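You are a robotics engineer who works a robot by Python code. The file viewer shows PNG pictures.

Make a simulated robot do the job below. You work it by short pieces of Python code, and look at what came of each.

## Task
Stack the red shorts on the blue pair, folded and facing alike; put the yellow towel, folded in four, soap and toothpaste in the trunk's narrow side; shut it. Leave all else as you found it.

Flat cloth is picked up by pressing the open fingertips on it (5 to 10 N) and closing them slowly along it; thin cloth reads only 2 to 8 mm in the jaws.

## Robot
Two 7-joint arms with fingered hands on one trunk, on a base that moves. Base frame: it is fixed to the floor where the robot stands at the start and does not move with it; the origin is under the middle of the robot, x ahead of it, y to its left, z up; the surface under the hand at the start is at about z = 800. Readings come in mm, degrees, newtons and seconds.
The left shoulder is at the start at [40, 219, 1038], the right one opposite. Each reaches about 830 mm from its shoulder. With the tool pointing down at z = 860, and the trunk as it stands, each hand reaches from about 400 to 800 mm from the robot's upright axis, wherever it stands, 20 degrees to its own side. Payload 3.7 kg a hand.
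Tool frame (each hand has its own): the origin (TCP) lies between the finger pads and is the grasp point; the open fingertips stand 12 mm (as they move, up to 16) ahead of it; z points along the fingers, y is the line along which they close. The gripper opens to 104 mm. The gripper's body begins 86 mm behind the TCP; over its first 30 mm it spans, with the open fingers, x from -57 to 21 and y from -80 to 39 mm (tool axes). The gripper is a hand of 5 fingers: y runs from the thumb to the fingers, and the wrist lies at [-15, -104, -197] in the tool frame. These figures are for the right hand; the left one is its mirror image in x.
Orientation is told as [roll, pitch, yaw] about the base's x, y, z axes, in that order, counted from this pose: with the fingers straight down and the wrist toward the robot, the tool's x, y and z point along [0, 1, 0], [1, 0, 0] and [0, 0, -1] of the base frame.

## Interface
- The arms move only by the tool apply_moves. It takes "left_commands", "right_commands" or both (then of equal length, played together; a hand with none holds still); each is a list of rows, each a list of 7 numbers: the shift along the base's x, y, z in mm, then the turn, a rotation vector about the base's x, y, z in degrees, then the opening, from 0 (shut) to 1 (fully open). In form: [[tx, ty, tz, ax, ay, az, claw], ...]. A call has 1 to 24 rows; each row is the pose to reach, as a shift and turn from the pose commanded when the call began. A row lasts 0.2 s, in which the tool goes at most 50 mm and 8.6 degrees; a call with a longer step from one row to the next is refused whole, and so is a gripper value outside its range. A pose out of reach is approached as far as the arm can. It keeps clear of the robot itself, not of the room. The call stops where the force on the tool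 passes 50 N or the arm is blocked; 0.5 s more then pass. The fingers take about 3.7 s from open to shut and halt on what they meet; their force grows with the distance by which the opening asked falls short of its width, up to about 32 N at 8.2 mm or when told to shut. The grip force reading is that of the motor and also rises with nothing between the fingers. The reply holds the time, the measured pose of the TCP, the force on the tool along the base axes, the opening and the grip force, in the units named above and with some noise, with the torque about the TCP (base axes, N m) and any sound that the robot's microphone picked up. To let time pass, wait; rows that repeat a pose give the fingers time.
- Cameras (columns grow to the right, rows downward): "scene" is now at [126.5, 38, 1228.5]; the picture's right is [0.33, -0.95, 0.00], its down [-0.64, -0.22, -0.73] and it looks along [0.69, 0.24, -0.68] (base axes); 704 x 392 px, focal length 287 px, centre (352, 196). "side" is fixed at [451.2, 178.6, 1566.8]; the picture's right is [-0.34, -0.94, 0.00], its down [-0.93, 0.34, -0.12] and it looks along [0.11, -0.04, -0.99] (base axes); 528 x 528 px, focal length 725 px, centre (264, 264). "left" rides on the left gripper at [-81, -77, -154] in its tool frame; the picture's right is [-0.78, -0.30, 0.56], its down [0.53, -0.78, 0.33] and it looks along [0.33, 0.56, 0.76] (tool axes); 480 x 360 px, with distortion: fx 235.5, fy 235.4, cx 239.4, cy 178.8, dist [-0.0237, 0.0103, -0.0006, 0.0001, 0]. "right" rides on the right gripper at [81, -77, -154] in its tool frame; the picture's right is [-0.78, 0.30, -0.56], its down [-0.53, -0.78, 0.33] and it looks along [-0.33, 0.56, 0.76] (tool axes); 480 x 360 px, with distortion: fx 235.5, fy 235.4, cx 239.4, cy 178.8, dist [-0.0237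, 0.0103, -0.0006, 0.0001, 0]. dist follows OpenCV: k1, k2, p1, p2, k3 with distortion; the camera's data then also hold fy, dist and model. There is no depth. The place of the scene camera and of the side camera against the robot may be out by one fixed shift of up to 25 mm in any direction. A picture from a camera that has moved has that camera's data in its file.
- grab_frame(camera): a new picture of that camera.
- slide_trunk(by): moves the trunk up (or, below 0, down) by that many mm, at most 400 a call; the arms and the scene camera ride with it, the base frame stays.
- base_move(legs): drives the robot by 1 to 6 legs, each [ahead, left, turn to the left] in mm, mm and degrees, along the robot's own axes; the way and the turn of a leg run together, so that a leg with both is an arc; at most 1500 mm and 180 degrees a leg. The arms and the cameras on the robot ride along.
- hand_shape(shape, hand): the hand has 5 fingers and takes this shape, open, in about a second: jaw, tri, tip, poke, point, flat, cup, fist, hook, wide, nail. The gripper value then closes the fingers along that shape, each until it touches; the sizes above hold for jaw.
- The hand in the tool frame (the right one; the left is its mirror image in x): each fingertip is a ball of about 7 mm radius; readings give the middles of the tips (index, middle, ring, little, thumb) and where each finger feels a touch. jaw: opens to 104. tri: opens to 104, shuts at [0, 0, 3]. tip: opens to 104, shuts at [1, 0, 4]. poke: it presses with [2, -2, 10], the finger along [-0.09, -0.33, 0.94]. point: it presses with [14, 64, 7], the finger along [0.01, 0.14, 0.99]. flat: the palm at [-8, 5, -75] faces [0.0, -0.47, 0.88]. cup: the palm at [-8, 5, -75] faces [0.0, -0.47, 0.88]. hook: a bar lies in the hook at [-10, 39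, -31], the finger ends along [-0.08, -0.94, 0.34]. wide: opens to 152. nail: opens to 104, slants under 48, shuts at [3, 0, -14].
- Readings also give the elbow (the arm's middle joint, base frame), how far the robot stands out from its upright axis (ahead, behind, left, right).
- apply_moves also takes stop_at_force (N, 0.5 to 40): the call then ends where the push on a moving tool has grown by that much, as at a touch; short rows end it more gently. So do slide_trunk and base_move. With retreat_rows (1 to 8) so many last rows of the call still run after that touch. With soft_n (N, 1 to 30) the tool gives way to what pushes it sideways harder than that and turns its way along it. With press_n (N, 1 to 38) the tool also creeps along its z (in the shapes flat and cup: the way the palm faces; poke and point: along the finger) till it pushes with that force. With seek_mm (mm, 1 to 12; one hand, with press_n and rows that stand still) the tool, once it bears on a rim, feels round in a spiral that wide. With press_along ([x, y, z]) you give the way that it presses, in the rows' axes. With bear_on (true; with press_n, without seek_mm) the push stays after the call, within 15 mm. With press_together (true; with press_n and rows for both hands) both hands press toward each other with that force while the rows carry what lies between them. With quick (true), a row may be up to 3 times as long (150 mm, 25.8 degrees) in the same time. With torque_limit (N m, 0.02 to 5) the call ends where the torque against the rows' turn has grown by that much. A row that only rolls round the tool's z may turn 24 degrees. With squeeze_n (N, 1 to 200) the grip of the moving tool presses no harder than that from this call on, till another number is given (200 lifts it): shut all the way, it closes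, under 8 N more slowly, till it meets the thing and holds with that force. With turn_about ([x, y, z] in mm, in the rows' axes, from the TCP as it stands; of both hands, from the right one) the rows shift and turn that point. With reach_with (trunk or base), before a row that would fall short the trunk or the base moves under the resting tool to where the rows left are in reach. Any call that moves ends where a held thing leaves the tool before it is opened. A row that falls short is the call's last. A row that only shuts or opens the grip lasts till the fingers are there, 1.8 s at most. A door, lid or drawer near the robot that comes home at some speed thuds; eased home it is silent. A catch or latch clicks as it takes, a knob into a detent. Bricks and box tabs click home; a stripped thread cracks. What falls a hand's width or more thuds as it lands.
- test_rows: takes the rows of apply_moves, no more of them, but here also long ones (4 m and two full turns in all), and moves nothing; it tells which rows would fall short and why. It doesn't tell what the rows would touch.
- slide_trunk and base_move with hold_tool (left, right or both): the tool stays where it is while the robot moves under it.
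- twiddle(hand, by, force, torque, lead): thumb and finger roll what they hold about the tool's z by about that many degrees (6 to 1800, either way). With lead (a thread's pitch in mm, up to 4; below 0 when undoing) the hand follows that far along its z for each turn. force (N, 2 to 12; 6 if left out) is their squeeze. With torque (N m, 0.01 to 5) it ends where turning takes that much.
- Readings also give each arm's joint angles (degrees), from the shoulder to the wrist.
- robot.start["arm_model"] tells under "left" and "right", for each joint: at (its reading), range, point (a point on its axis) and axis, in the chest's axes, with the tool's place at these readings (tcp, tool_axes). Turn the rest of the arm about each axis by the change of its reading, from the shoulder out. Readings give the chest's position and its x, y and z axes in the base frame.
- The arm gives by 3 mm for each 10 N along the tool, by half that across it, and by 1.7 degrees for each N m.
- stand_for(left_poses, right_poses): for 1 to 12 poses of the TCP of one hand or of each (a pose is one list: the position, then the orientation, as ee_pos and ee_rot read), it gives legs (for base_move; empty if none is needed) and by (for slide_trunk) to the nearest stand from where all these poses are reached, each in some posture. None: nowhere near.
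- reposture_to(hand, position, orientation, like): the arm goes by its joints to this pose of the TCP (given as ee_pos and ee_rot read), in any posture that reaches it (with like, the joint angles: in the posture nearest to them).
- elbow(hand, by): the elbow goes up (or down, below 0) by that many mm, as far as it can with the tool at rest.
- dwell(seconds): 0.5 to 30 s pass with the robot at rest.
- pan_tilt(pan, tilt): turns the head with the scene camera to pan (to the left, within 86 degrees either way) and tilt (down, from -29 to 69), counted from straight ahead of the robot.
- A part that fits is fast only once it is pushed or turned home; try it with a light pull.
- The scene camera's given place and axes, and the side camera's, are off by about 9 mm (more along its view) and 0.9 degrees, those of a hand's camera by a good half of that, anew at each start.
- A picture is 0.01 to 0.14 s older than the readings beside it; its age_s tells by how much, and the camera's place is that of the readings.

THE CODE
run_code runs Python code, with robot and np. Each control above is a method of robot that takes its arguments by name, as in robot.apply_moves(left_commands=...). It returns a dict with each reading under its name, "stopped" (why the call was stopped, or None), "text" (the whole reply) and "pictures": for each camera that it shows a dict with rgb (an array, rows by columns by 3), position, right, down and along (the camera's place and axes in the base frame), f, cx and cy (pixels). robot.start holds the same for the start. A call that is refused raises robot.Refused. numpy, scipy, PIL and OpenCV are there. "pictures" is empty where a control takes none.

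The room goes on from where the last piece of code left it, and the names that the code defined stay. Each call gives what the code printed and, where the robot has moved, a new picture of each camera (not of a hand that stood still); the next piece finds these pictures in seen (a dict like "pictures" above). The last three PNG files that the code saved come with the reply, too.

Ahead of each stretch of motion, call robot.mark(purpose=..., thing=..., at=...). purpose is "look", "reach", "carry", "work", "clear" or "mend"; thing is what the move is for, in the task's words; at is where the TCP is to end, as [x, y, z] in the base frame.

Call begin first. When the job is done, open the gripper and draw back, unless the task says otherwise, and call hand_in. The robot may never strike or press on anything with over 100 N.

Request:
begin()

```text
The code runs in /workdir/runs/start0.
t: 0.0
left_ee_pos: [401.3, 342.7, 997.2]
left_ee_rot: [0.2, 0.0, 0.2]
left_force: [0.0, 0.0, 0.0]
left_moment: [0.0, 0.0, 0.0]
left_grip_width: 103.5
left_gripper_force: 0.0
left_shape: jaw
left_fingertips: [[-6.1, 58.4, 3.3], [11.3, 60.1, 4.0], [28.1, 59.5, -0.5], [42.4, 56.0, -19.0], [0.4, -59.1, 2.3]]
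left_joint angles: [57.4, 65.7, -13.1, 122.5, 74.5, -109.5, 36.8]
left_elbow: [164.0, 506.2, 982.0]
right_ee_pos: [546.2, -14.9, 1004.5]
right_ee_rot: [0.2, -0.1, -0.1]
right_force: [0.0, 0.0, 0.0]
right_moment: [0.0, 0.0, 0.0]
right_grip_width: 103.5
right_gripper_force: 0.0
right_shape: jaw
right_fingertips: [[6.4, 57.9, 3.2], [-10.2, 59.1, 4.0], [-28.0, 59.0, 0.0], [-42.0, 57.4, -18.6], [0.2, -58.5, 2.4]]
right_joint angles: [99.4, 16.0, -71.7, 86.9, -117.3, 97.3, -115.1]
right_elbow: [344.9, -288.0, 1094.9]
trunk travel left (down, up): [-275.0, 196.0]
robot x, y, heading: [-0.1, -0.3, 0.0]
stands out: [620.0, 410.0, 590.0, 360.0]
chest position: [1.5, 1.6, 1037.3]
chest axes: [[1.0, 0.0, -0.0016], [0.0, 1.0, -0.0016], [0.0016, 0.0016, 1.0]]
head pan, tilt: [19.0, 42.9]
at 0 s; pictures: scene, right, left, side
```

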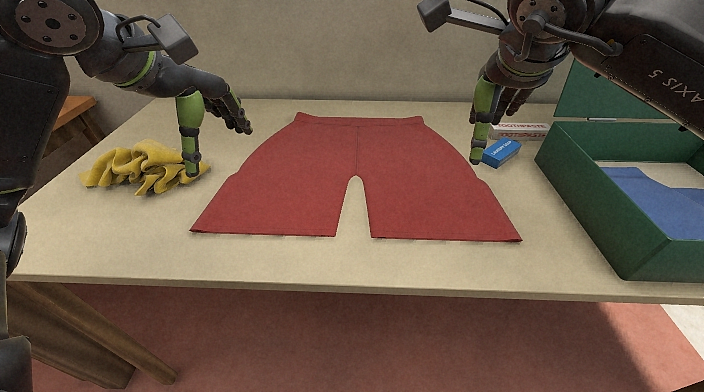

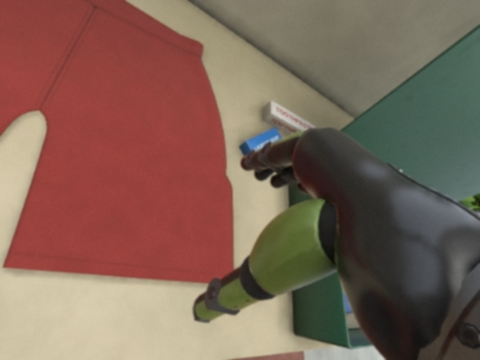

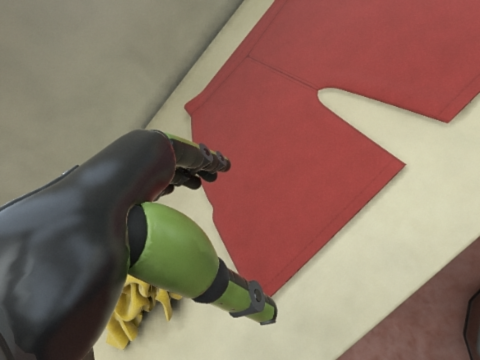

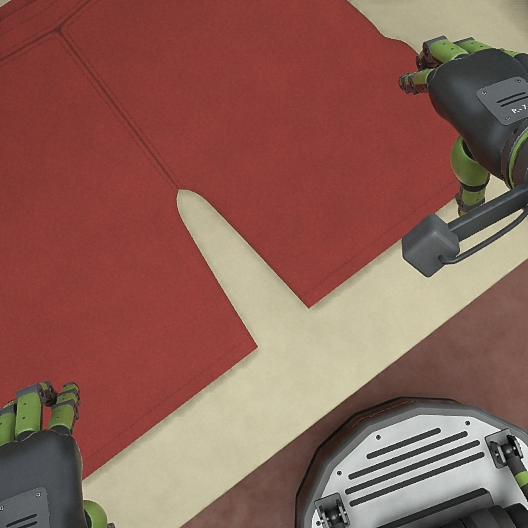

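```python
import numpy as np, cv2, json
from PIL import Image
print(robot.start.keys())
for k,v in robot.start['pictures'].items():
    print(k,{kk:(vv if kk!='rgb' else vv.shape) for kk,vv in v.items()})
print(robot.start['arm_model'])
def save(p,name,s=2,crop=None):
    im=p['rgb'] if isinstance(p,dict) else p
    if crop: im=im[crop[1]:crop[3],crop[0]:crop[2]]
    im=cv2.resize(np.ascontiguousarray(im),None,fx=s,fy=s,interpolation=cv2.INTER_CUBIC)
    Image.fromarray(im).save(name)
P0=robot.start['pictures']
save(P0['scene'],'a.png',2)
print([m for m in dir(robot) if not m.startswith('_')])
```

```text
dict_keys(['stopped', 'text', 't', 'left_ee_pos', 'left_ee_rot', 'left_force', 'left_moment', 'left_grip_width', 'left_gripper_force', 'left_shape', 'left_fingertips', 'left_joint angles', 'left_elbow', 'right_ee_pos', 'right_ee_rot', 'right_force', 'right_moment', 'right_grip_width', 'right_gripper_force', 'right_shape', 'right_fingertips', 'right_joint angles', 'right_elbow', 'trunk travel left (down, up)', 'robot x, y, heading', 'stands out', 'chest position', 'chest axes', 'head pan, tilt', 'pictures', 'arm_model'])
scene {'position': array([ 126.5,   38. , 1228.5]), 'right': array([ 0.3261, -0.9453,  0.001 ]), 'down': array([-0.6444, -0.223 , -0.7315]), 'along': array([ 0.6917,  0.2379, -0.6819]), 'f': 286.8, 'cx': 352.0, 'cy': 196.0, 'age_s': 0.045, 'rgb': (392, 704, 3)}
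right {'position': array([ 469.7,   65.3, 1159.4]), 'right': array([ 0.2939, -0.7783,  0.5549]), 'down': array([-0.777 , -0.5327, -0.3355]), 'along': array([ 0.5567, -0.3325, -0.7613]), 'f': 235.5, 'cx': 239.4, 'cy': 178.8, 'fy': 235.4, 'dist': array([-0.0237,  0.0103, -0.0006,  0.0001,  0.    ]), 'model': 'radial', 'age_s': 0.043, 'rgb': (360, 480, 3)}
left {'position': array([ 324.7,  260.3, 1150.4]), 'right': array([-0.2927, -0.7754, -0.5594]), 'down': array([-0.7789,  0.5327, -0.3309]), 'along': array([ 0.5546,  0.3389, -0.7599]), 'f': 235.5, 'cx': 239.4, 'cy': 178.8, 'fy': 235.4, 'dist': array([-0.0237,  0.0103, -0.0006,  0.0001,  0.    ]), 'model': 'radial', 'age_s': 0.023, 'rgb': (360, 480, 3)}
side {'position': array([ 451.2,  178.6, 1566.8]), 'right': array([-0.3374, -0.9414,  0.    ]), 'down': array([-0.9347,  0.335 , -0.1192]), 'along': array([ 0.1123, -0.0402, -0.9929]), 'f': 725.3, 'cx': 264.0, 'cy': 264.0, 'age_s': 0.03, 'rgb': (528, 528, 3)}
{'left': {'at': [57.45, 65.75, -13.06, 122.47, 74.53, -109.48, 36.84], 'range': [[-66.0, 170.0], [-23.0, 147.0], [-147.0, 147.0], [2.0, 144.0], [-164.0, 164.0], [-115.0, 115.0], [-172.0, 172.0]], 'point': [[38.4, 149.0, 0.9], [38.4, 217.5, 1.0], [71.4, 304.3, -19.9], [162.3, 505.0, -54.3], [213.2, 466.0, 16.9], [293.2, 352.8, 159.8], [326.5, 353.2, 116.0]], 'axis': [[0.0, -1.0, -0.0016], [0.5368, -0.0013, 0.8437], [-0.3466, -0.9121, 0.2191], [0.6281, -0.3991, -0.668], [-0.4018, 0.5688, -0.7176], [-0.4748, -0.7995, -0.3679], [-0.6042, -0.0079, 0.7968]], 'slides': [False, False, False, False, False, False, False], 'tcp': [398.3, 339.6, -37.2], 'tool_axes': [[-0.0037, 1.0, 0.0071], [1.0, 0.0037, 0.0031], [0.003, 0.0071, -1.0]]}, 'right': {'at': [99.38, 16.02, -71.72, 86.85, -117.29, 97.33, -115.07], 'range': [[-66.0, 170.0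], [-23.0, 147.0], [-147.0, 147.0], [2.0, 144.0], [-164.0, 164.0], [-115.0, 115.0], [-172.0, 172.0]], 'point': [[38.4, -152.2, 0.4], [38.4, -220.8, 0.3], [128.6, -247.1, 15.3], [343.3, -290.2, 57.4], [386.2, -212.8, 94.1], [437.7, -34.5, 166.2], [471.0, -34.2, 122.4]], 'axis': [[0.0, -1.0, -0.0016], [0.1645, 0.0015, -0.9864], [0.9481, -0.2763, 0.1577], [-0.2416, -0.3029, 0.9219], [0.2587, 0.8955, 0.362], [-0.7203, 0.4286, -0.5454], [0.6053, 0.0045, -0.796]], 'slides': [False, False, False, False, False, False, False], 'tcp': [543.0, -18.3, -30.5], 'tool_axes': [[0.0016, 1.0, 0.0068], [1.0, -0.0016, 0.0044], [0.0044, 0.0068, -1.0]]}}
['Refused', 'start']
at 0 s; pictures: a.png
```

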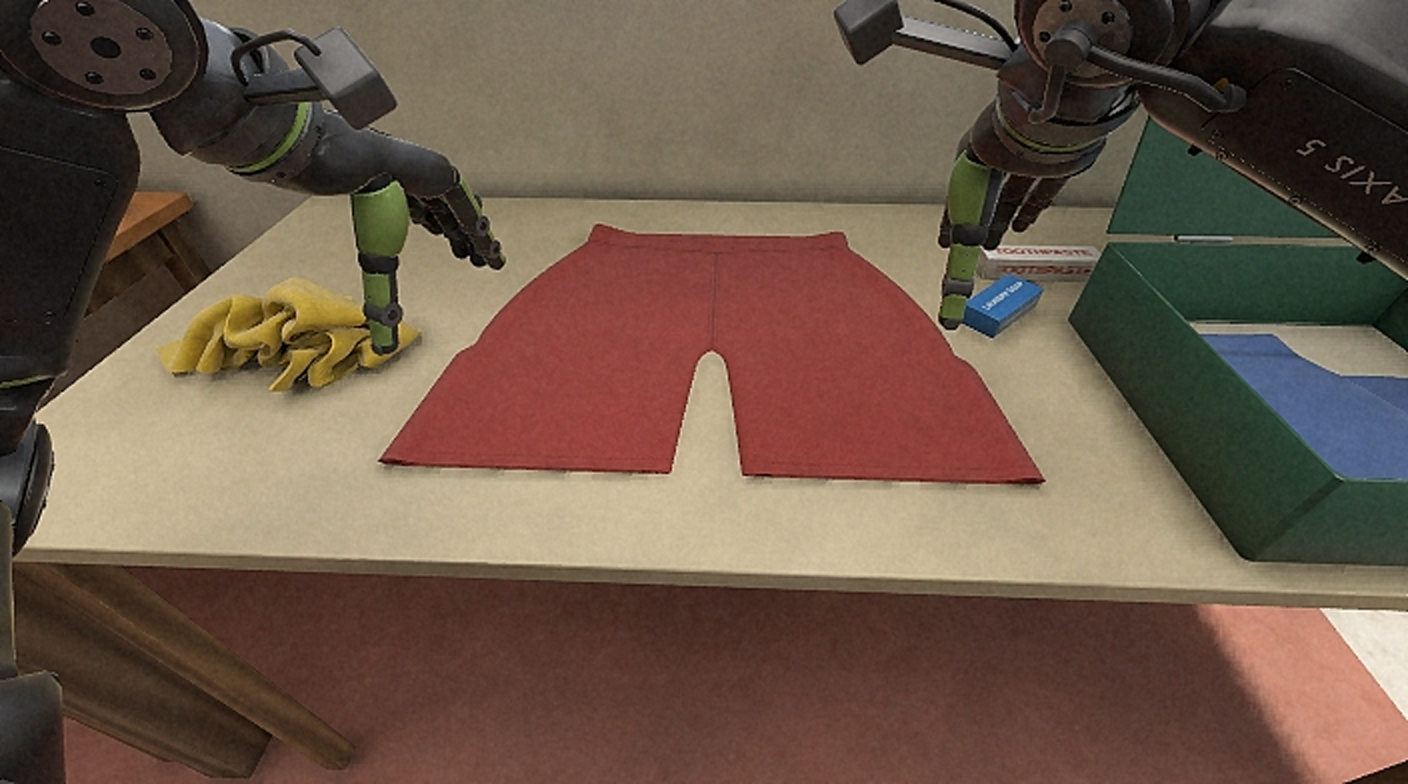

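```python
def ray(p,u,v):
    if 'dist' in p:
        K=np.array([[p['f'],0,p['cx']],[0,p['fy'],p['cy']],[0,0,1]])
        x,y=cv2.undistortPoints(np.array([[[u,v]]],float),K,np.array(p['dist'],float))[0,0]
    else:
        x=(u-p['cx'])/p['f'];y=(v-p['cy'])/p['f']
    d=np.array(p['along'])+x*np.array(p['right'])+y*np.array(p['down'])
    return d/np.linalg.norm(d)
def onz(p,u,v,z=800):
    d=ray(p,u,v);o=np.array(p['position']);return o+d*(z-o[2])/d[2]
def proj(p,X):
    X=np.atleast_2d(np.array(X,float))-np.array(p['position'])
    x=X@np.array(p['right']);y=X@np.array(p['down']);z=X@np.array(p['along'])
    x=x/z;y=y/z
    if 'dist' in p:
        k1,k2,p1,p2,k3=p['dist'];r2=x*x+y*y;f=1+k1*r2+k2*r2*r2
        x,y=x*f+2*p1*x*y+p2*(r2+2*x*x),y*f+p1*(r2+2*y*y)+2*p2*x*y
    return np.stack([p['cx']+p['f']*x,p['cy']+p.get('fy',p['f'])*y],-1)
def tri(obs):
    A=np.zeros((3,3));b=np.zeros(3)
    for p,u,v in obs:
        d=ray(p,u,v);M=np.eye(3)-np.outer(d,d);A+=M;b+=M@np.array(p['position'])
    X=np.linalg.solve(A,b)
    return X,[round(float(np.linalg.norm(proj(p,X)[0]-[u,v])),1) for p,u,v in obs]
np.set_printoptions(precision=1,suppress=True)
S=P0['scene']
for n,(u,v) in dict(hemLo=(190,231),hemLi=(335,236),hemRi=(371.5,237.5),hemRo=(522,241),crotch=(356,175),wL=(298,112),wR=(422,116),tabFL=(10,274),tabFR=(690,297),tabBL=(155,99),tabBR=(550,104),towel=(145,170),soap=(502,153),paste=(520,131),trFL=(625,280),trBL=(535,160)).items():
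    print(n,onz(S,u,v))
print(tri([(S,356,175),(P0['side'],181,189),(P0['left'],320,90),(P0['right'],39,110)]))
print(tri([(S,335,236),(P0['side'],258,347),(P0['left'],405,164)]))
print(tri([(S,371.5,237.5),(P0['side'],309,308),(P0['left'],447,122),(P0['right'],4,266)]))
robot.mark(purpose="look",thing="trunk",at=[546,-15,1004])
r=robot.pan_tilt(pan=-42,tilt=42)
g=robot.grab_frame(camera='scene');print(g.keys())
```

```text
hemLo [364.6 451.5 800. ]
hemLi [444.9 181.7 800. ]
hemRi [464.1 114.9 800. ]
hemRo [ 548.4 -154.4  800. ]
crotch [633.5 202.4 800. ]
wL [876.7 478.7 800. ]
wR [979.7 100.2 800. ]
tabFL [188.5 671.7 800. ]
tabFR [ 514.2 -398.   800. ]
tabBL [801.6 985.9 800. ]
tabBR [1204.6 -291.3  800. ]
towel [484.4 691.8 800. ]
soap [ 845.2 -129.2  800. ]
paste [ 981.6 -182.5  800. ]
trFL [ 515.8 -310.1  800. ]
trBL [ 839.4 -207.2  800. ]
(array([638. , 207.9, 803.5]), [3.2, 6.4, 1.3, 11.3])
(array([454.4, 183.6, 786.9]), [1.2, 2.8, 2.9])
(array([468. , 119.9, 801.2]), [3.2, 9.2, 2.7, 14.4])
dict_keys(['stopped', 'text', 'taken', 'pictures'])
at 2 s; pictures: scene, side
```

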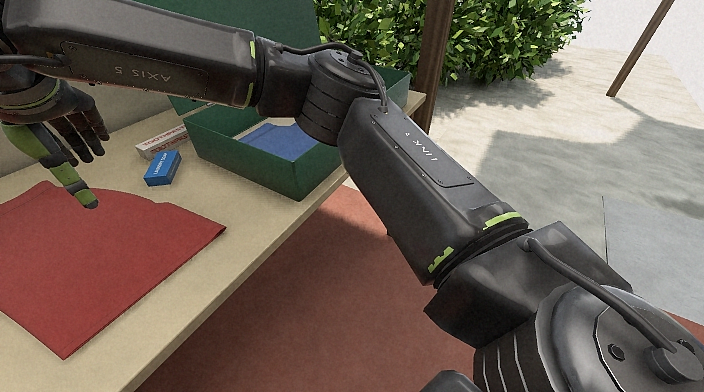

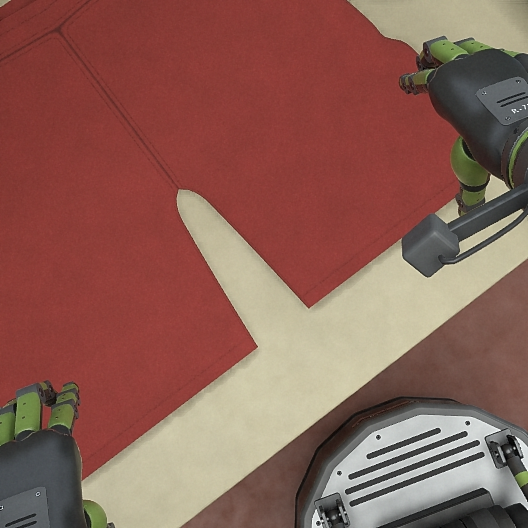

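```python
S1=g['pictures']['scene'];print({k:v for k,v in S1.items() if k!='rgb'})
save(S1,'a.png',4,(120,0,460,240))
TH=np.radians(16.9)
def T2B(u,v,z=None):
    p=np.array([u*np.cos(TH)-v*np.sin(TH),u*np.sin(TH)+v*np.cos(TH)])
    return p if z is None else np.array([p[0],p[1],z])
def B2T(p):
    q=[p[0]*np.cos(TH)+p[1]*np.sin(TH),-p[0]*np.sin(TH)+p[1]*np.cos(TH)]
    return np.array(q+list(p[2:]))
def ortho(p,name,z=800,u=(300,1150),v=(-1150,800),s=0.7,grid=100):
    H=int((u[1]-u[0])*s);W=int((v[1]-v[0])*s)
    U,V=np.meshgrid(u[1]-np.arange(H)/s,v[1]-np.arange(W)/s,indexing='ij')
    X=np.stack([U*np.cos(TH)-V*np.sin(TH),U*np.sin(TH)+V*np.cos(TH),np.full_like(U,z)],-1).reshape(-1,3)
    px=proj(p,X);bad=((X-np.array(p['position']))@np.array(p['along']))<20;px[bad]=-10
    px=px.reshape(H,W,2).astype(np.float32)
    im=cv2.remap(np.ascontiguousarray(p['rgb']),px[...,0],px[...,1],cv2.INTER_CUBIC)
    if grid:
        ov=im.copy()
        for a in range(int(np.ceil(u[0]/grid))*grid,u[1],grid):
            y=int(round((u[1]-a)*s));cv2.line(ov,(0,y),(W,y),(255,255,255),1);cv2.putText(im,str(a),(2,y-2),0,0.4,(0,255,255),1);cv2.putText(ov,str(a),(2,y-2),0,0.4,(0,255,255),1)
        for a in range(int(np.ceil(v[0]/grid))*grid,v[1],grid):
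            x=int(round((v[1]-a)*s));cv2.line(ov,(x,0),(x,H),(255,255,255),1);cv2.putText(im,str(a),(x+2,12),0,0.4,(0,255,255),1);cv2.putText(ov,str(a),(x+2,12),0,0.4,(0,255,255),1)
        im=cv2.addWeighted(im,0.7,ov,0.3,0)
    if name: Image.fromarray(im).save(name)
    return im
ortho(S,'b.png');ortho(S1,'c.png')
```

```text
{'position': array([ 104.9,  -72.8, 1230.4]), 'right': array([-0.7, -0.7,  0. ]), 'down': array([-0.5,  0.4, -0.7]), 'along': array([ 0.6, -0.5, -0.7]), 'f': 286.8, 'cx': 352.0, 'cy': 196.0, 'age_s': 0.025}
at 2 s; pictures: a.png, b.png, c.png
```

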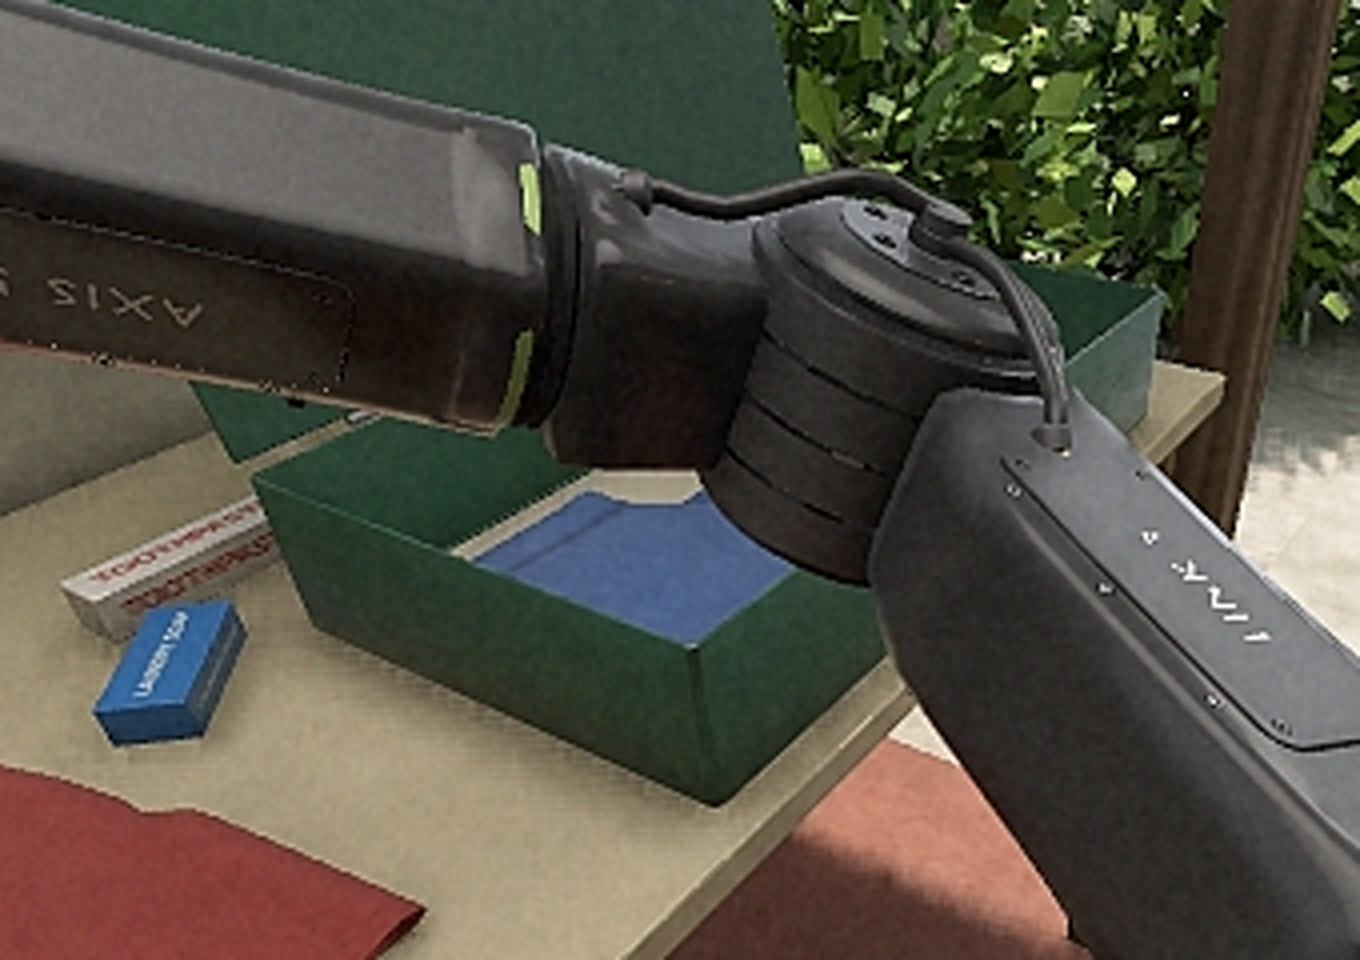

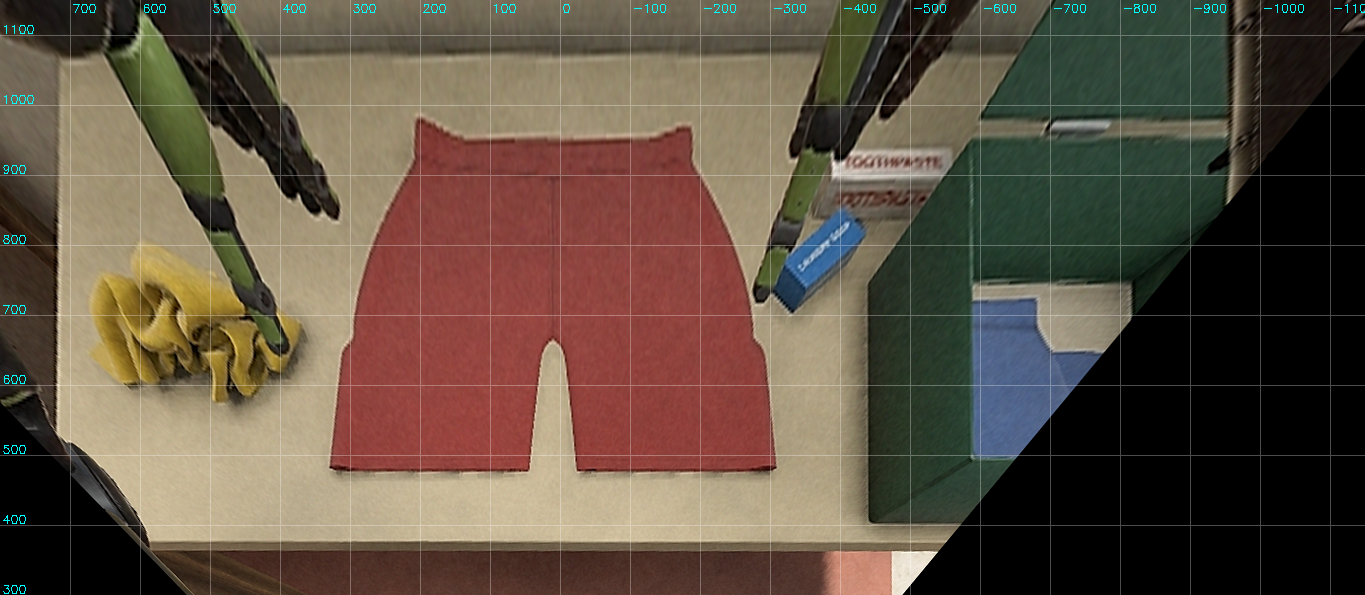

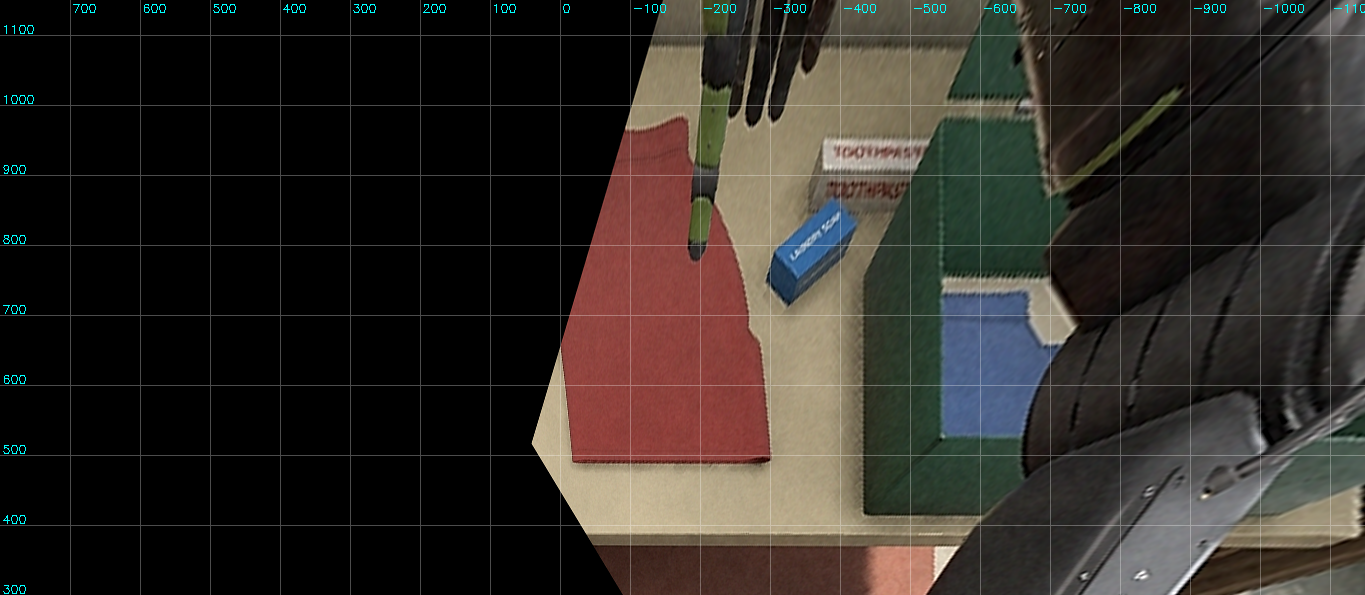

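```python
from scipy.spatial.transform import Rotation as Rot, Slerp
from scipy.interpolate import PchipInterpolator
R0=np.array([[0,1,0],[1,0,0],[0,0,-1]],float).T
def RM(rpy): return Rot.from_euler('xyz',rpy,degrees=True).as_matrix()@R0
def RPY(R): return Rot.from_matrix(R@R0.T).as_euler('xyz',degrees=True)
def RZ(a): return Rot.from_euler('z',a,degrees=True).as_matrix()
def RT(yaw=0,pitch=0,roll=0):  # orientation in table axes
    return RZ(np.degrees(TH))@RM([roll,pitch,yaw])
ST={'r':r}
GR={'left':1.0,'right':1.0}
def upd(r,show=True):
    ST['r']=r
    if show: rep(r)
    return r
def rep(r=None):
    r=r or ST['r']
    print('t',r['t'],'stopped',r['stopped'],'base',r['robot x, y, heading'],'chestz',r['chest position'][2])
    for h in('left','right'):
        R=RZ(-np.degrees(TH))@RM(r[h+'_ee_rot'])
        print(' ',h,'T',B2T(r[h+'_ee_pos']),'rpyT',RPY(R),'F_T',B2T(r[h+'_force']),'w',r[h+'_grip_width'],'gf',r[h+'_gripper_force'],'q',np.array(r[h+'_joint angles']).round(0),'elb',B2T(r[h+'_elbow']).round(0))
    ex=[l for l in r['text'].split('\n') if l.split(':')[0] not in r or any(w in l for w in('sound','touch'))]
    if ex: print('  >>',' | '.join(ex))
def pose(h):
    r=ST['r'];return np.array(r[h+'_ee_pos'],float),RM(r[h+'_ee_rot'])
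for z in(100,200,300,400):
    print(z,[np.linalg.norm(onz(P0['side'],u,v,z)[:2]).round() for u,v in[(420,398),(330,440),(297,500),(500,412)]])
p,R=pose('right')
for tgt,yaw in[((520,-560,1090),-10),((560,-620,1090),-20),((580,-680,1090),-30)]:
    d=T2B(*tgt)-p;rv=Rot.from_matrix(RT(yaw)@R.T).as_rotvec(degrees=True)
    t=robot.test_rows(right_commands=[[*d,*rv,1]]);print(t)
print(r['text'])
```

```text
100 [np.float64(272.0), np.float64(268.0), np.float64(266.0), np.float64(286.0)]
200 [np.float64(280.0), np.float64(283.0), np.float64(277.0), np.float64(278.0)]
300 [np.float64(289.0), np.float64(298.0), np.float64(288.0), np.float64(274.0)]
400 [np.float64(300.0), np.float64(313.0), np.float64(300.0), np.float64(274.0)]
{'stopped': None, 'text': 'right hand would fall short: row 1 (row 1: joint 7 at its end (1 is at the shoulder); short by 61.0 mm and 1.0 degrees; another posture of the arm reaches the last pose; with reach_with the robot looks for a place from which the rows are in reach)\nright fingertips at the last pose, as now bent (base frame): [[716.0, -373.0, 1088.0], [719.0, -390.0, 1087.0], [721.0, -406.0, 1091.0], [721.0, -422.0, 1110.0], [601.0, -393.0, 1089.0]]', 'right hand would fall short': 'row 1 (row 1: joint 7 at its end (1 is at the shoulder); short by 61.0 mm and 1.0 degrees; another posture of the arm reaches the last pose; with reach_with the robot looks for a place from which the rows are in reach)', 'right fingertips at the last pose, as now bent (base frame)': [[716.0, -373.0, 1088.0], [719.0, -390.0, 1087.0], [721.0, -406.0, 1091.0], [721.0, -422.0, 1110.0], [601.0, -393.0, 1089.0]], 'pictures': {}}
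{'stopped': None, 'text': 'right hand would fall short: row 1 (row 1: joint 7 at its end (1 is at the shoulder); short by 100.0 mm and 1.0 degrees; no clear posture reaches the last pose from here; it does with the base 100.0 mm ahead and 0.0 to the left and the trunk moved by 150.0; it does with the tool turned by [-2.0, -30.0, 0.0] degrees about the base axes; with reach_with the robot looks for a place from which the rows are in reach)\nright fingertips at the last pose, as now bent (base frame): [[774.0, -429.0, 1088.0], [774.0, -446.0, 1087.0], [773.0, -463.0, 1091.0], [770.0, -478.0, 1110.0], [656.0, -428.0, 1089.0]]', 'right hand would fall short': 'row 1 (row 1: joint 7 at its end (1 is at the shoulder); short by 100.0 mm and 1.0 degrees; no clear posture reaches the last pose from here; it does with the base 100.0 mm ahead and 0.0 to the left and the trunk moved by 150.0; it does with the tool turned by [-2.0, -30.0, 0.0] degrees about the base axes; with reach_with the robot looks for a place from which the rows are in reach)', 'right fingertips at the last pose, as now bent (base frame)': [[774.0, -429.0, 1088.0], [774.0, -446.0, 1087.0], [773.0, -463.0, 1091.0], [770.0, -478.0, 1110.0], [656.0, -428.0, 1089.0]], 'pictures': {}}
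{'stopped': None, 'text': 'right hand would fall short: row 1 (row 1: joint 7 at its end (1 is at the shoulder); short by 142.0 mm and 3.0 degrees; no clear posture reaches the last pose from here; it does with the base 200.0 mm ahead and 0.0 to the left; with reach_with the robot looks for a place from which the rows are in reach)\nright fingertips at the last pose, as now bent (base frame): [[810.0, -490.0, 1088.0], [807.0, -507.0, 1087.0], [803.0, -524.0, 1091.0], [798.0, -538.0, 1110.0], [694.0, -470.0, 1089.0]]', 'right hand would fall short': 'row 1 (row 1: joint 7 at its end (1 is at the shoulder); short by 142.0 mm and 3.0 degrees; no clear posture reaches the last pose from here; it does with the base 200.0 mm ahead and 0.0 to the left; with reach_with the robot looks for a place from which the rows are in reach)', 'right fingertips at the last pose, as now bent (base frame)': [[810.0, -490.0, 1088.0], [807.0, -507.0, 1087.0], [803.0, -524.0, 1091.0], [798.0, -538.0, 1110.0], [694.0, -470.0, 1089.0]], 'pictures': {}}
t: 1.7
left_ee_pos: [401.6, 342.7, 997.4]
left_ee_rot: [0.2, 0.1, 0.2]
left_force: [0.0, -0.1, -0.2]
left_moment: [0.02, -0.01, 0.0]
left_grip_width: 103.5
left_gripper_force: 0.1
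left_shape: jaw
left_fingertips: [[-6.1, 58.4, 3.3], [11.3, 60.1, 4.0], [28.1, 59.5, -0.5], [42.4, 56.0, -19.0], [0.4, -59.1, 2.3]]
left_joint angles: [57.6, 65.7, -13.1, 122.3, 74.6, -109.5, 36.8]
left_elbow: [164.0, 506.2, 982.0]
right_ee_pos: [545.9, -15.1, 1004.4]
right_ee_rot: [0.2, 0.0, -0.1]
right_force: [0.2, 0.1, 0.0]
right_moment: [-0.01, 0.03, 0.0]
right_grip_width: 103.5
right_gripper_force: 0.1
right_shape: jaw
right_fingertips: [[6.4, 57.9, 3.2], [-10.2, 59.1, 4.0], [-28.0, 59.0, 0.0], [-42.0, 57.4, -18.6], [0.2, -58.5, 2.4]]
right_joint angles: [99.4, 16.0, -71.7, 86.8, -117.2, 97.4, -115.1]
right_elbow: [344.9, -288.0, 1094.9]
trunk travel left (down, up): [-275.0, 196.0]
robot x, y, heading: [-0.1, -0.3, 0.0]
stands out: [620.0, 410.0, 580.0, 360.0]
chest position: [1.5, 1.6, 1037.3]
chest axes: [[1.0, 0.0, -0.0015], [0.0, 1.0, -0.0015], [0.0015, 0.0015, 1.0]]
head pan, tilt: [-42.0, 42.0]
at 2 s; pictures: scene, side
```

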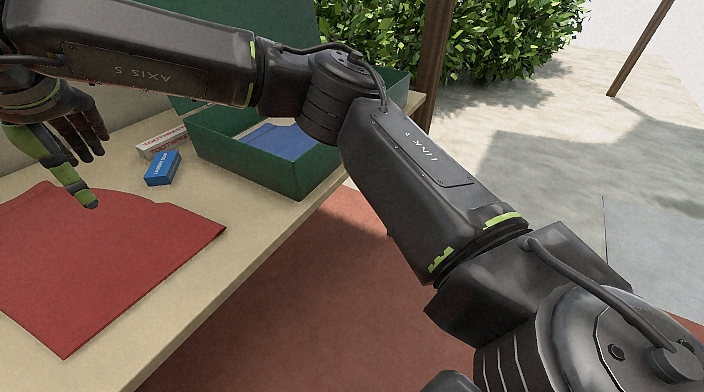

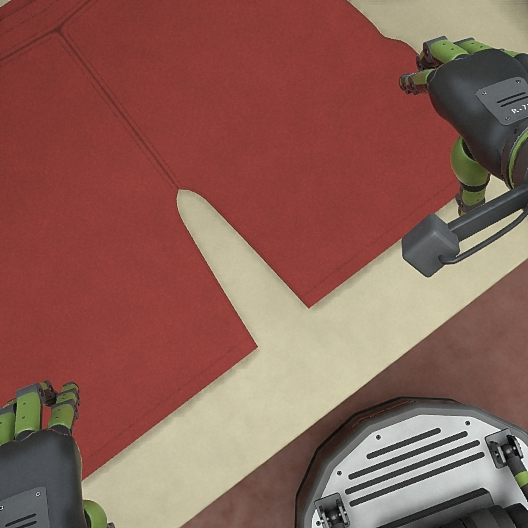

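```python
from scipy.optimize import least_squares
AM=robot.start['arm_model']
def rodr(a,t):
    K=np.array([[0,-a[2],a[1]],[a[2],0,-a[0]],[-a[1],a[0],0]]);return np.eye(3)+np.sin(t)*K+(1-np.cos(t))*K@K
AX={h:[np.array(a)/np.linalg.norm(a) for a in AM[h]['axis']] for h in AM}
PT={h:np.array(AM[h]['point']) for h in AM}
def orth(M):
    U,_,V=np.linalg.svd(M);return U@V
TA={h:orth(np.array(AM[h]['tool_axes']).T) for h in AM}
def fk_ch(h,q):
    R=np.eye(3);t=np.zeros(3);pts=[];axs=[]
    for i in range(7):
        pts.append(R@PT[h][i]+t);axs.append(R@AX[h][i])
        Ri=rodr(AX[h][i],np.radians(q[i]-AM[h]['at'][i]))
        t=t+R@(PT[h][i]-Ri@PT[h][i]);R=R@Ri
    return R@np.array(AM[h]['tcp'])+t,R@TA[h],np.array(pts),np.array(axs)
def chest(r=None):
    r=r or ST['r'];return np.array(r['chest position'],float),orth(np.array(r['chest axes']).T)
def chestT(u,v,yaw,z=1037): return T2B(u,v,z),RZ(np.degrees(TH)+yaw)
def fk(h,q,ch=None):
    c,C=ch or chest();p,R,pts,axs=fk_ch(h,q);return C@p+c,C@R,pts@C.T+c
RNG={h:np.array(AM[h]['range']) for h in AM}
def ik(h,p,R,q0,ch=None,margin=3,it=60,wmid=0.0):
    c,C=ch or chest();pt=C.T@(p-c);Rt=C.T@R
    q=np.array(q0,float);lo=RNG[h][:,0]+margin;hi=RNG[h][:,1]-margin;q=np.clip(q,lo,hi)
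    for k in range(it):
        pp,RR,pts,axs=fk_ch(h,q)
        e=np.r_[(pt-pp)/300,Rot.from_matrix(Rt@RR.T).as_rotvec()]
        if np.linalg.norm(e)<1e-3 and (wmid==0 or k>25):break
        J=np.vstack([np.cross(axs,pp-pts).T/300,axs.T])
        free=np.ones(7,bool)
        for _ in range(3):
            Jf=J*free;Ji=Jf.T@np.linalg.inv(Jf@Jf.T+1e-4*np.eye(6));dq=Ji@e
            if wmid:
                s=(q-(lo+hi)/2)/((hi-lo)/2);dq+=(np.eye(7)-Ji@Jf)@(-wmid*s**5*free)
            b=((q<=lo+1e-6)&(dq<0))|((q>=hi-1e-6)&(dq>0))
            if not (b&free).any():break
            free&=~b
        dq*=free;m=np.abs(dq).max()
        if m>0.3:dq*=0.3/m
        q=np.clip(q+np.degrees(dq),lo,hi)
    pp,RR,pts,axs=fk_ch(h,q)
    return q,np.linalg.norm(pt-pp),np.degrees(np.linalg.norm(Rot.from_matrix(Rt@RR.T).as_rotvec()))
def Q(h): return np.array(ST['r'][h+'_joint angles'],float)
for h in AM:
    print(h,fk(h,Q(h))[0],pose(h)[0]);print(fk_ch(h,[0,0,0,0,0,0,0])[2],fk_ch(h,[0]*7)[0],fk_ch(h,[0]*7)[3],fk_ch(h,[0]*7)[1])
rng=np.random.default_rng(0)
def sols(h,p,R,ch=None,n=12):
    out=[]
    for i in range(n):
        q0=rng.uniform(RNG[h][:,0]*.7,RNG[h][:,1]*.7)
        q,ep,er=ik(h,p,R,q0,ch,wmid=0.2)
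        if ep<2 and er<1 and not any(np.abs(q-o).max()<15 for o in out): out.append(q)
    return out
for h in AM:
    for q in sols(h,*pose(h),n=30): print(h,q.round(0),fk(h,q)[2][3])
```

```text
left [400.1 341.2 999.6] [401.6 342.7 997.4]
[[  38.4  149.     0.9]
 [  38.4  217.5    1. ]
 [  38.5  217.6  -94.2]
 [  58.8  218.  -316.2]
 [  39.1  218.1 -410. ]
 [  39.4  218.5 -609.1]
 [  39.5  218.6 -664.1]] [   4.4  203.9 -829.5] [[ 0. -1. -0.]
 [ 1.  0.  0.]
 [-0. -0.  1.]
 [ 0. -1. -0.]
 [-0. -0.  1.]
 [ 0. -1. -0.]
 [-0. -0.  1.]] [[-0.   0.8 -0.6]
 [ 1.   0.   0. ]
 [ 0.  -0.6 -0.8]]
right [ 544.2  -16.8 1006.1] [ 545.9  -15.1 1004.4]
[[  38.4 -152.2    0.4]
 [  38.4 -220.8    0.3]
 [  38.6 -220.7  -94.9]
 [  58.9 -220.3 -316.9]
 [  39.1 -220.2 -410.7]
 [  39.4 -219.9 -609.8]
 [  39.4 -219.8 -664.8]] [   4.4 -204.6 -830.2] [[ 0. -1. -0.]
 [-1. -0. -0.]
 [ 0.  0. -1.]
 [ 0. -1. -0.]
 [ 0.  0. -1.]
 [ 0. -1. -0.]
 [ 0.  0. -1.]] [[-0.   0.8 -0.6]
 [ 1.   0.   0. ]
 [ 0.  -0.6 -0.8]]
left [ 158.  -20.  131.  122. -104.  -52.  -86.] [ 163.6  124.7 1315.2]
left [-20. 101.  47. 122.  90. -79.  41.] [  77.6  528.  1102.9]
left [  87.   80.  -52.  122.  -97.   92. -140.] [ 112.   528.6 1046.2]
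left [ 71.  76. -33. 122.  81. -97.  39.] [ 126.7  524.7 1025.2]
left [  6. 115.  13. 122.  98. -62.  39.] [  45.4  505.7 1175.4]
left [118.  82. -86. 122.  86. -86.  40.] [  96.8  530.3 1069.5]
left [ 87.  80. -53. 122.  83. -92.  40.] [ 111.6  528.7 1046.6]
right [102.  16. -76.  86.  66. -94.  66.] [ 341.7 -290.2 1107.8]
right [ 115.   17.  -94.   86. -101.   81. -110.] [ 319.4 -295.5 1168.7]
at 2 s; pictures: none, as the robot has not moved
```

```python
save(P0['side'],'a.png',4,(280,370,528,528))
save(P0['right'],'b.png',2)
save(P0['scene'],'c.png',5,(470,50,704,300))
for z in (200,400,600,800): print(z,[onz(P0['side'],u,v,z).round() for u,v in[(388,512),(465,489),(485,505)]])
```

```text
200 [array([101.,  64., 200.]), array([ 91., -83., 200.]), array([  53., -107.,  200.])]
400 [array([152.,  81., 400.]), array([144., -45., 400.]), array([111., -65., 400.])]
600 [array([203.,  98., 600.]), array([197.,  -6., 600.]), array([169., -23., 600.])]
800 [array([255., 114., 800.]), array([249.,  32., 800.]), array([228.,  18., 800.])]
at 2 s; pictures: a.png, b.png, c.png
```

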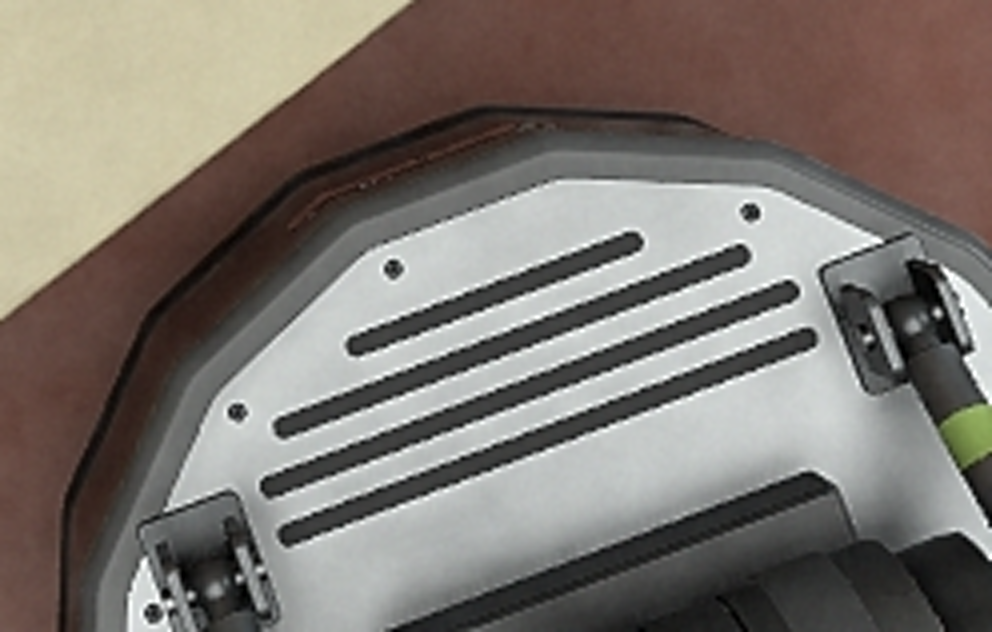

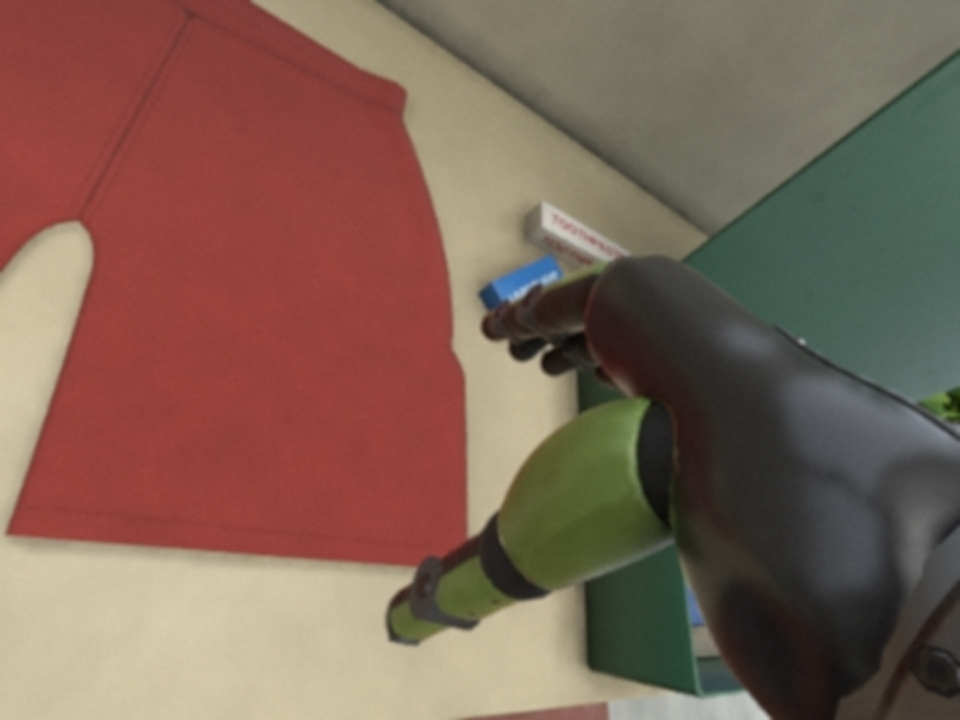

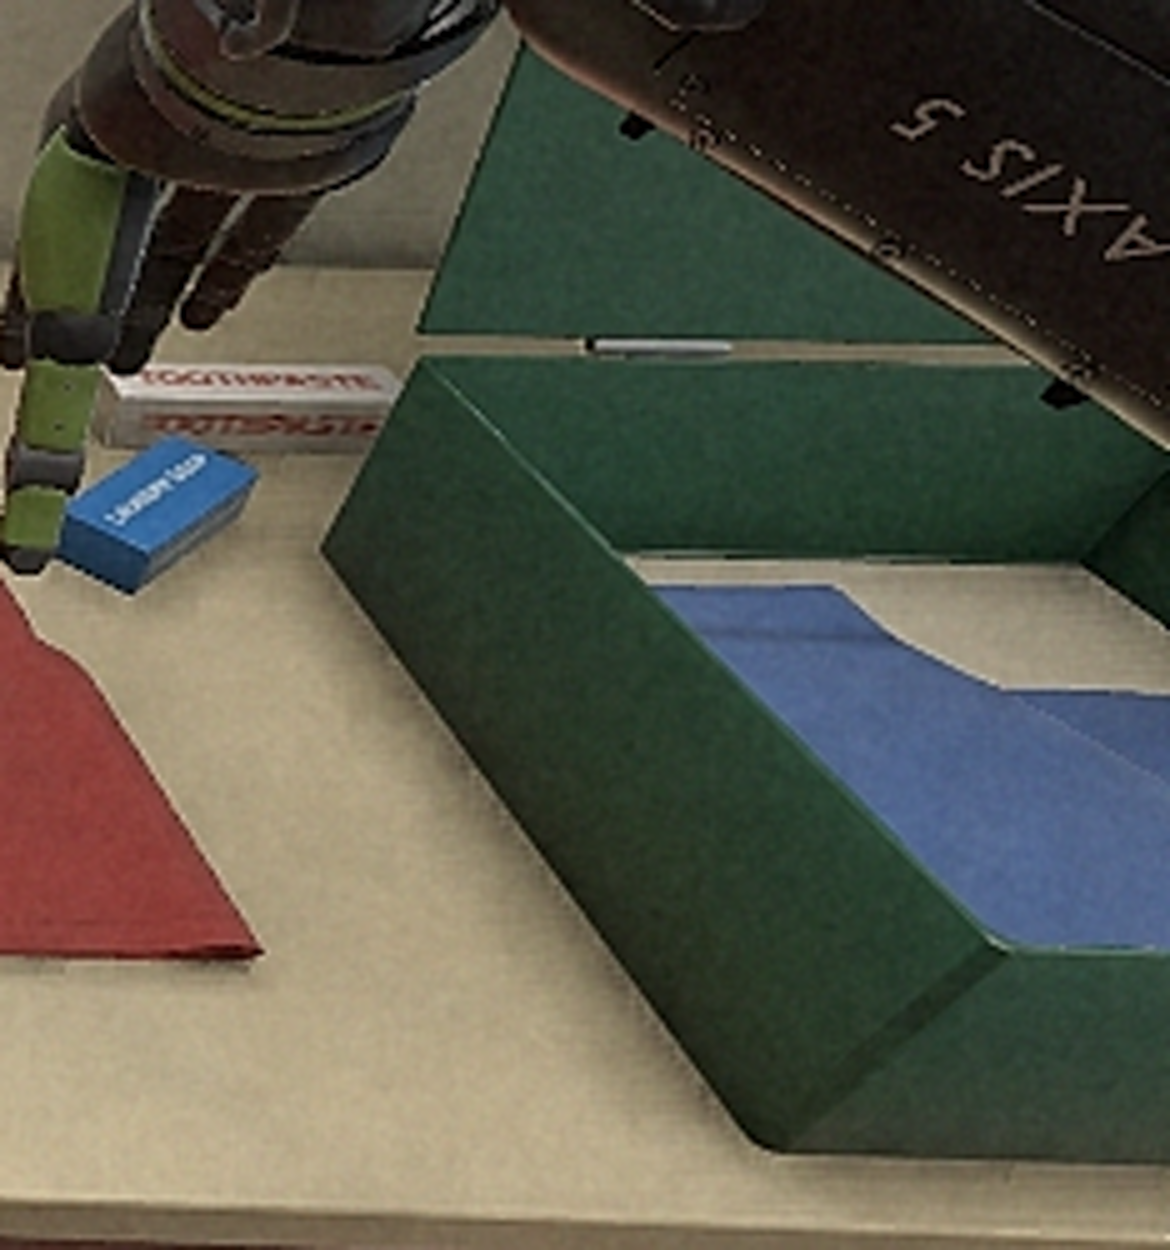

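```python
CMD={}
def cur(h):
    return CMD[h] if h in CMD else pose(h)
def plan(L=None,Rr=None,step=40,ang=7.0,minrows=1,ease=True):
    """L,Rr: lists of (pos_base,R,grip) waypoints (same count if both). Returns absolute pose rows."""
    W={h:w for h,w in(('left',L),('right',Rr)) if w}
    n=len(next(iter(W.values())))
    D={}
    for h,w in W.items():
        p0,R0_=cur(h);P=[p0];Rs=[R0_];G=[GR[h]]
        for x in w:
            P.append(P[-1] if x[0] is None else np.array(x[0],float));Rs.append(Rs[-1] if len(x)<2 or x[1] is None else x[1]);G.append(G[-1] if len(x)<3 or x[2] is None else x[2])
        D[h]=(np.array(P),Rot.from_matrix(np.array(Rs)),np.array(G))
    seg=np.zeros(n)
    for h,(P,Rs,G) in D.items():
        seg=np.maximum(seg,np.maximum(np.linalg.norm(np.diff(P,axis=0),axis=1)/step,np.degrees((Rs[1:]*Rs[:-1].inv()).magnitude())/ang))
    seg=np.maximum(seg,0.3);s=np.r_[0,np.cumsum(seg)]
    ss=np.linspace(0,s[-1],400);F={};dl=np.zeros(399)
    for h,(P,Rs,G) in D.items():
        F[h]=(PchipInterpolator(s,P),Slerp(s,Rs),G)
        pp=F[h][0](ss);rr=F[h][1](np.clip(ss,0,s[-1]))
        dl=np.maximum(dl,np.maximum(np.linalg.norm(np.diff(pp,axis=0),axis=1)/step,np.degrees((rr[1:]*rr[:-1].inv()).magnitude())/ang))
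    dl=np.maximum(dl,1e-6);l=np.r_[0,np.cumsum(dl)]
    N=max(minrows,int(np.ceil(l[-1]+(1.0 if ease and l[-1]>1.5 else 0))))
    w=np.ones(N)
    if ease and N>2: w[0]=w[-1]=0.5
    t=np.clip(np.interp(np.cumsum(w)/w.sum()*l[-1],l,ss),0,s[-1])
    return {h:[(F[h][0](x),F[h][1](x).as_matrix(),float(np.interp(x,s,F[h][2]))) for x in t] for h in F}
def torows(h,ab,ref=None):
    p0,R0_=ref or cur(h)
    return [[*map(float,p-p0),*map(float,Rot.from_matrix(R@R0_.T).as_rotvec(degrees=True)),float(np.clip(g,0,1))] for p,R,g in ab]
def test(A):
    N=len(next(iter(A.values())));idx=np.unique(np.linspace(0,N-1,min(N,24)).round().astype(int))
    t=robot.test_rows(**{h+'_commands':torows(h,[A[h][i] for i in idx]) for h in A})
    print(N,'rows:',' | '.join(l for l in t['text'].split('\n') if 'fingertips' not in l));return 'short' not in t['text'] or 'none' in t['text']
def run(A,show=True,**kw):
    N=len(next(iter(A.values())));nc=int(np.ceil(N/24));cuts=np.linspace(0,N,nc+1).round().astype(int)
    for a,b in zip(cuts[:-1],cuts[1:]):
        r=robot.apply_moves(**{h+'_commands':torows(h,A[h][a:b]) for h in A},**kw);ST['r']=r
        bad=False
        for h in A:
            p,R,g=A[h][b-1];GR[h]=g;pm,Rm=pose(h)
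            if r['stopped'] or any(k in kw for k in('press_n','soft_n')) or np.linalg.norm(pm-p)>6: CMD.pop(h,None)
            else: CMD[h]=(p,R)
            if np.linalg.norm(pm-p)>15 and 'press_n' not in kw and 'soft_n' not in kw: bad=True
        if r['stopped'] or bad: break
    if show: rep(r)
    return r
def PT_(u,v,z): return T2B(u,v,z)
def mark(purpose,thing,at): robot.mark(purpose=purpose,thing=thing,at=[round(float(x)) for x in at])
A=plan(Rr=[(PT_(470,-560,1050),RT(-22,0),1)]);print(test(A))
q=Q('right')
for p,R,g in A['right']:
    q,ep,er=ik('right',p,R,q)
print(q,ep,er)
```

```text
11 rows: every row is in reach
True
[ 101.5   47.6  -65.4   61.6 -110.3   87.2 -164.9] 0.0016853031390453995 9.43287991031361e-05
at 2 s; pictures: scene, side
```

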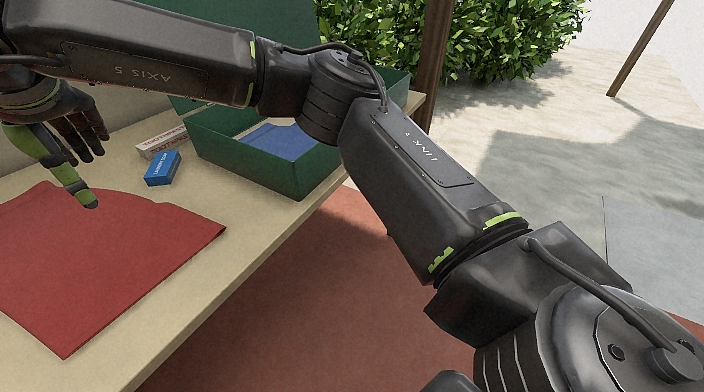

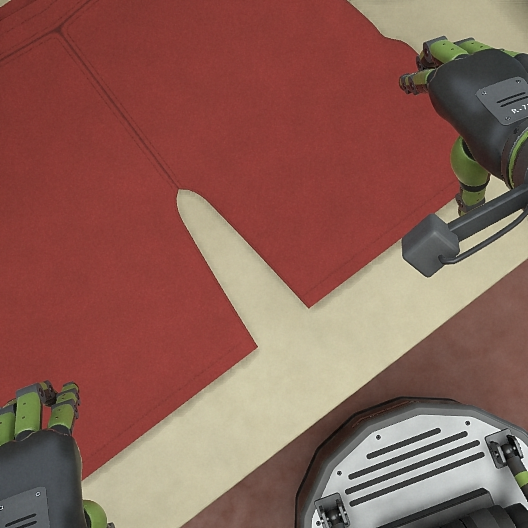

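```python
mark('look','blue pair of shorts',A['right'][-1][0])
r=run(A)
def snap(*c):
    return [robot.grab_frame(camera=x)['pictures'][x] for x in c]
S2,R2=snap('scene','right')
save(R2,'a.png',2.5);ortho(R2,'b.png',z=808,u=(300,900),v=(-1100,-250),s=1.3,grid=50);save(S2,'c.png',4,(150,30,460,230))
```

```text
t 5.1 stopped None base [-0.1, -0.3, 0.0] chestz 1037.3
  left T [483.6 210.1 997.7] rpyT [  0.2   0.1 -16.7] F_T [ 0.1 -0.   0.1] w 103.5 gf 0.1 q [  57.   66.  -13.  122.   75. -109.   37.] elb [304. 437. 982.]
  right T [ 469.5 -560.2 1051.3] rpyT [  0.1  -0.2 -21.9] F_T [-0.4  0.1 -0.1] w 103.5 gf 0.2 q [ 102.   48.  -66.   62. -109.   87. -165.] elb [ 118. -499. 1094.]
at 5 s; pictures: scene, right, side, a.png, b.png, c.png
```

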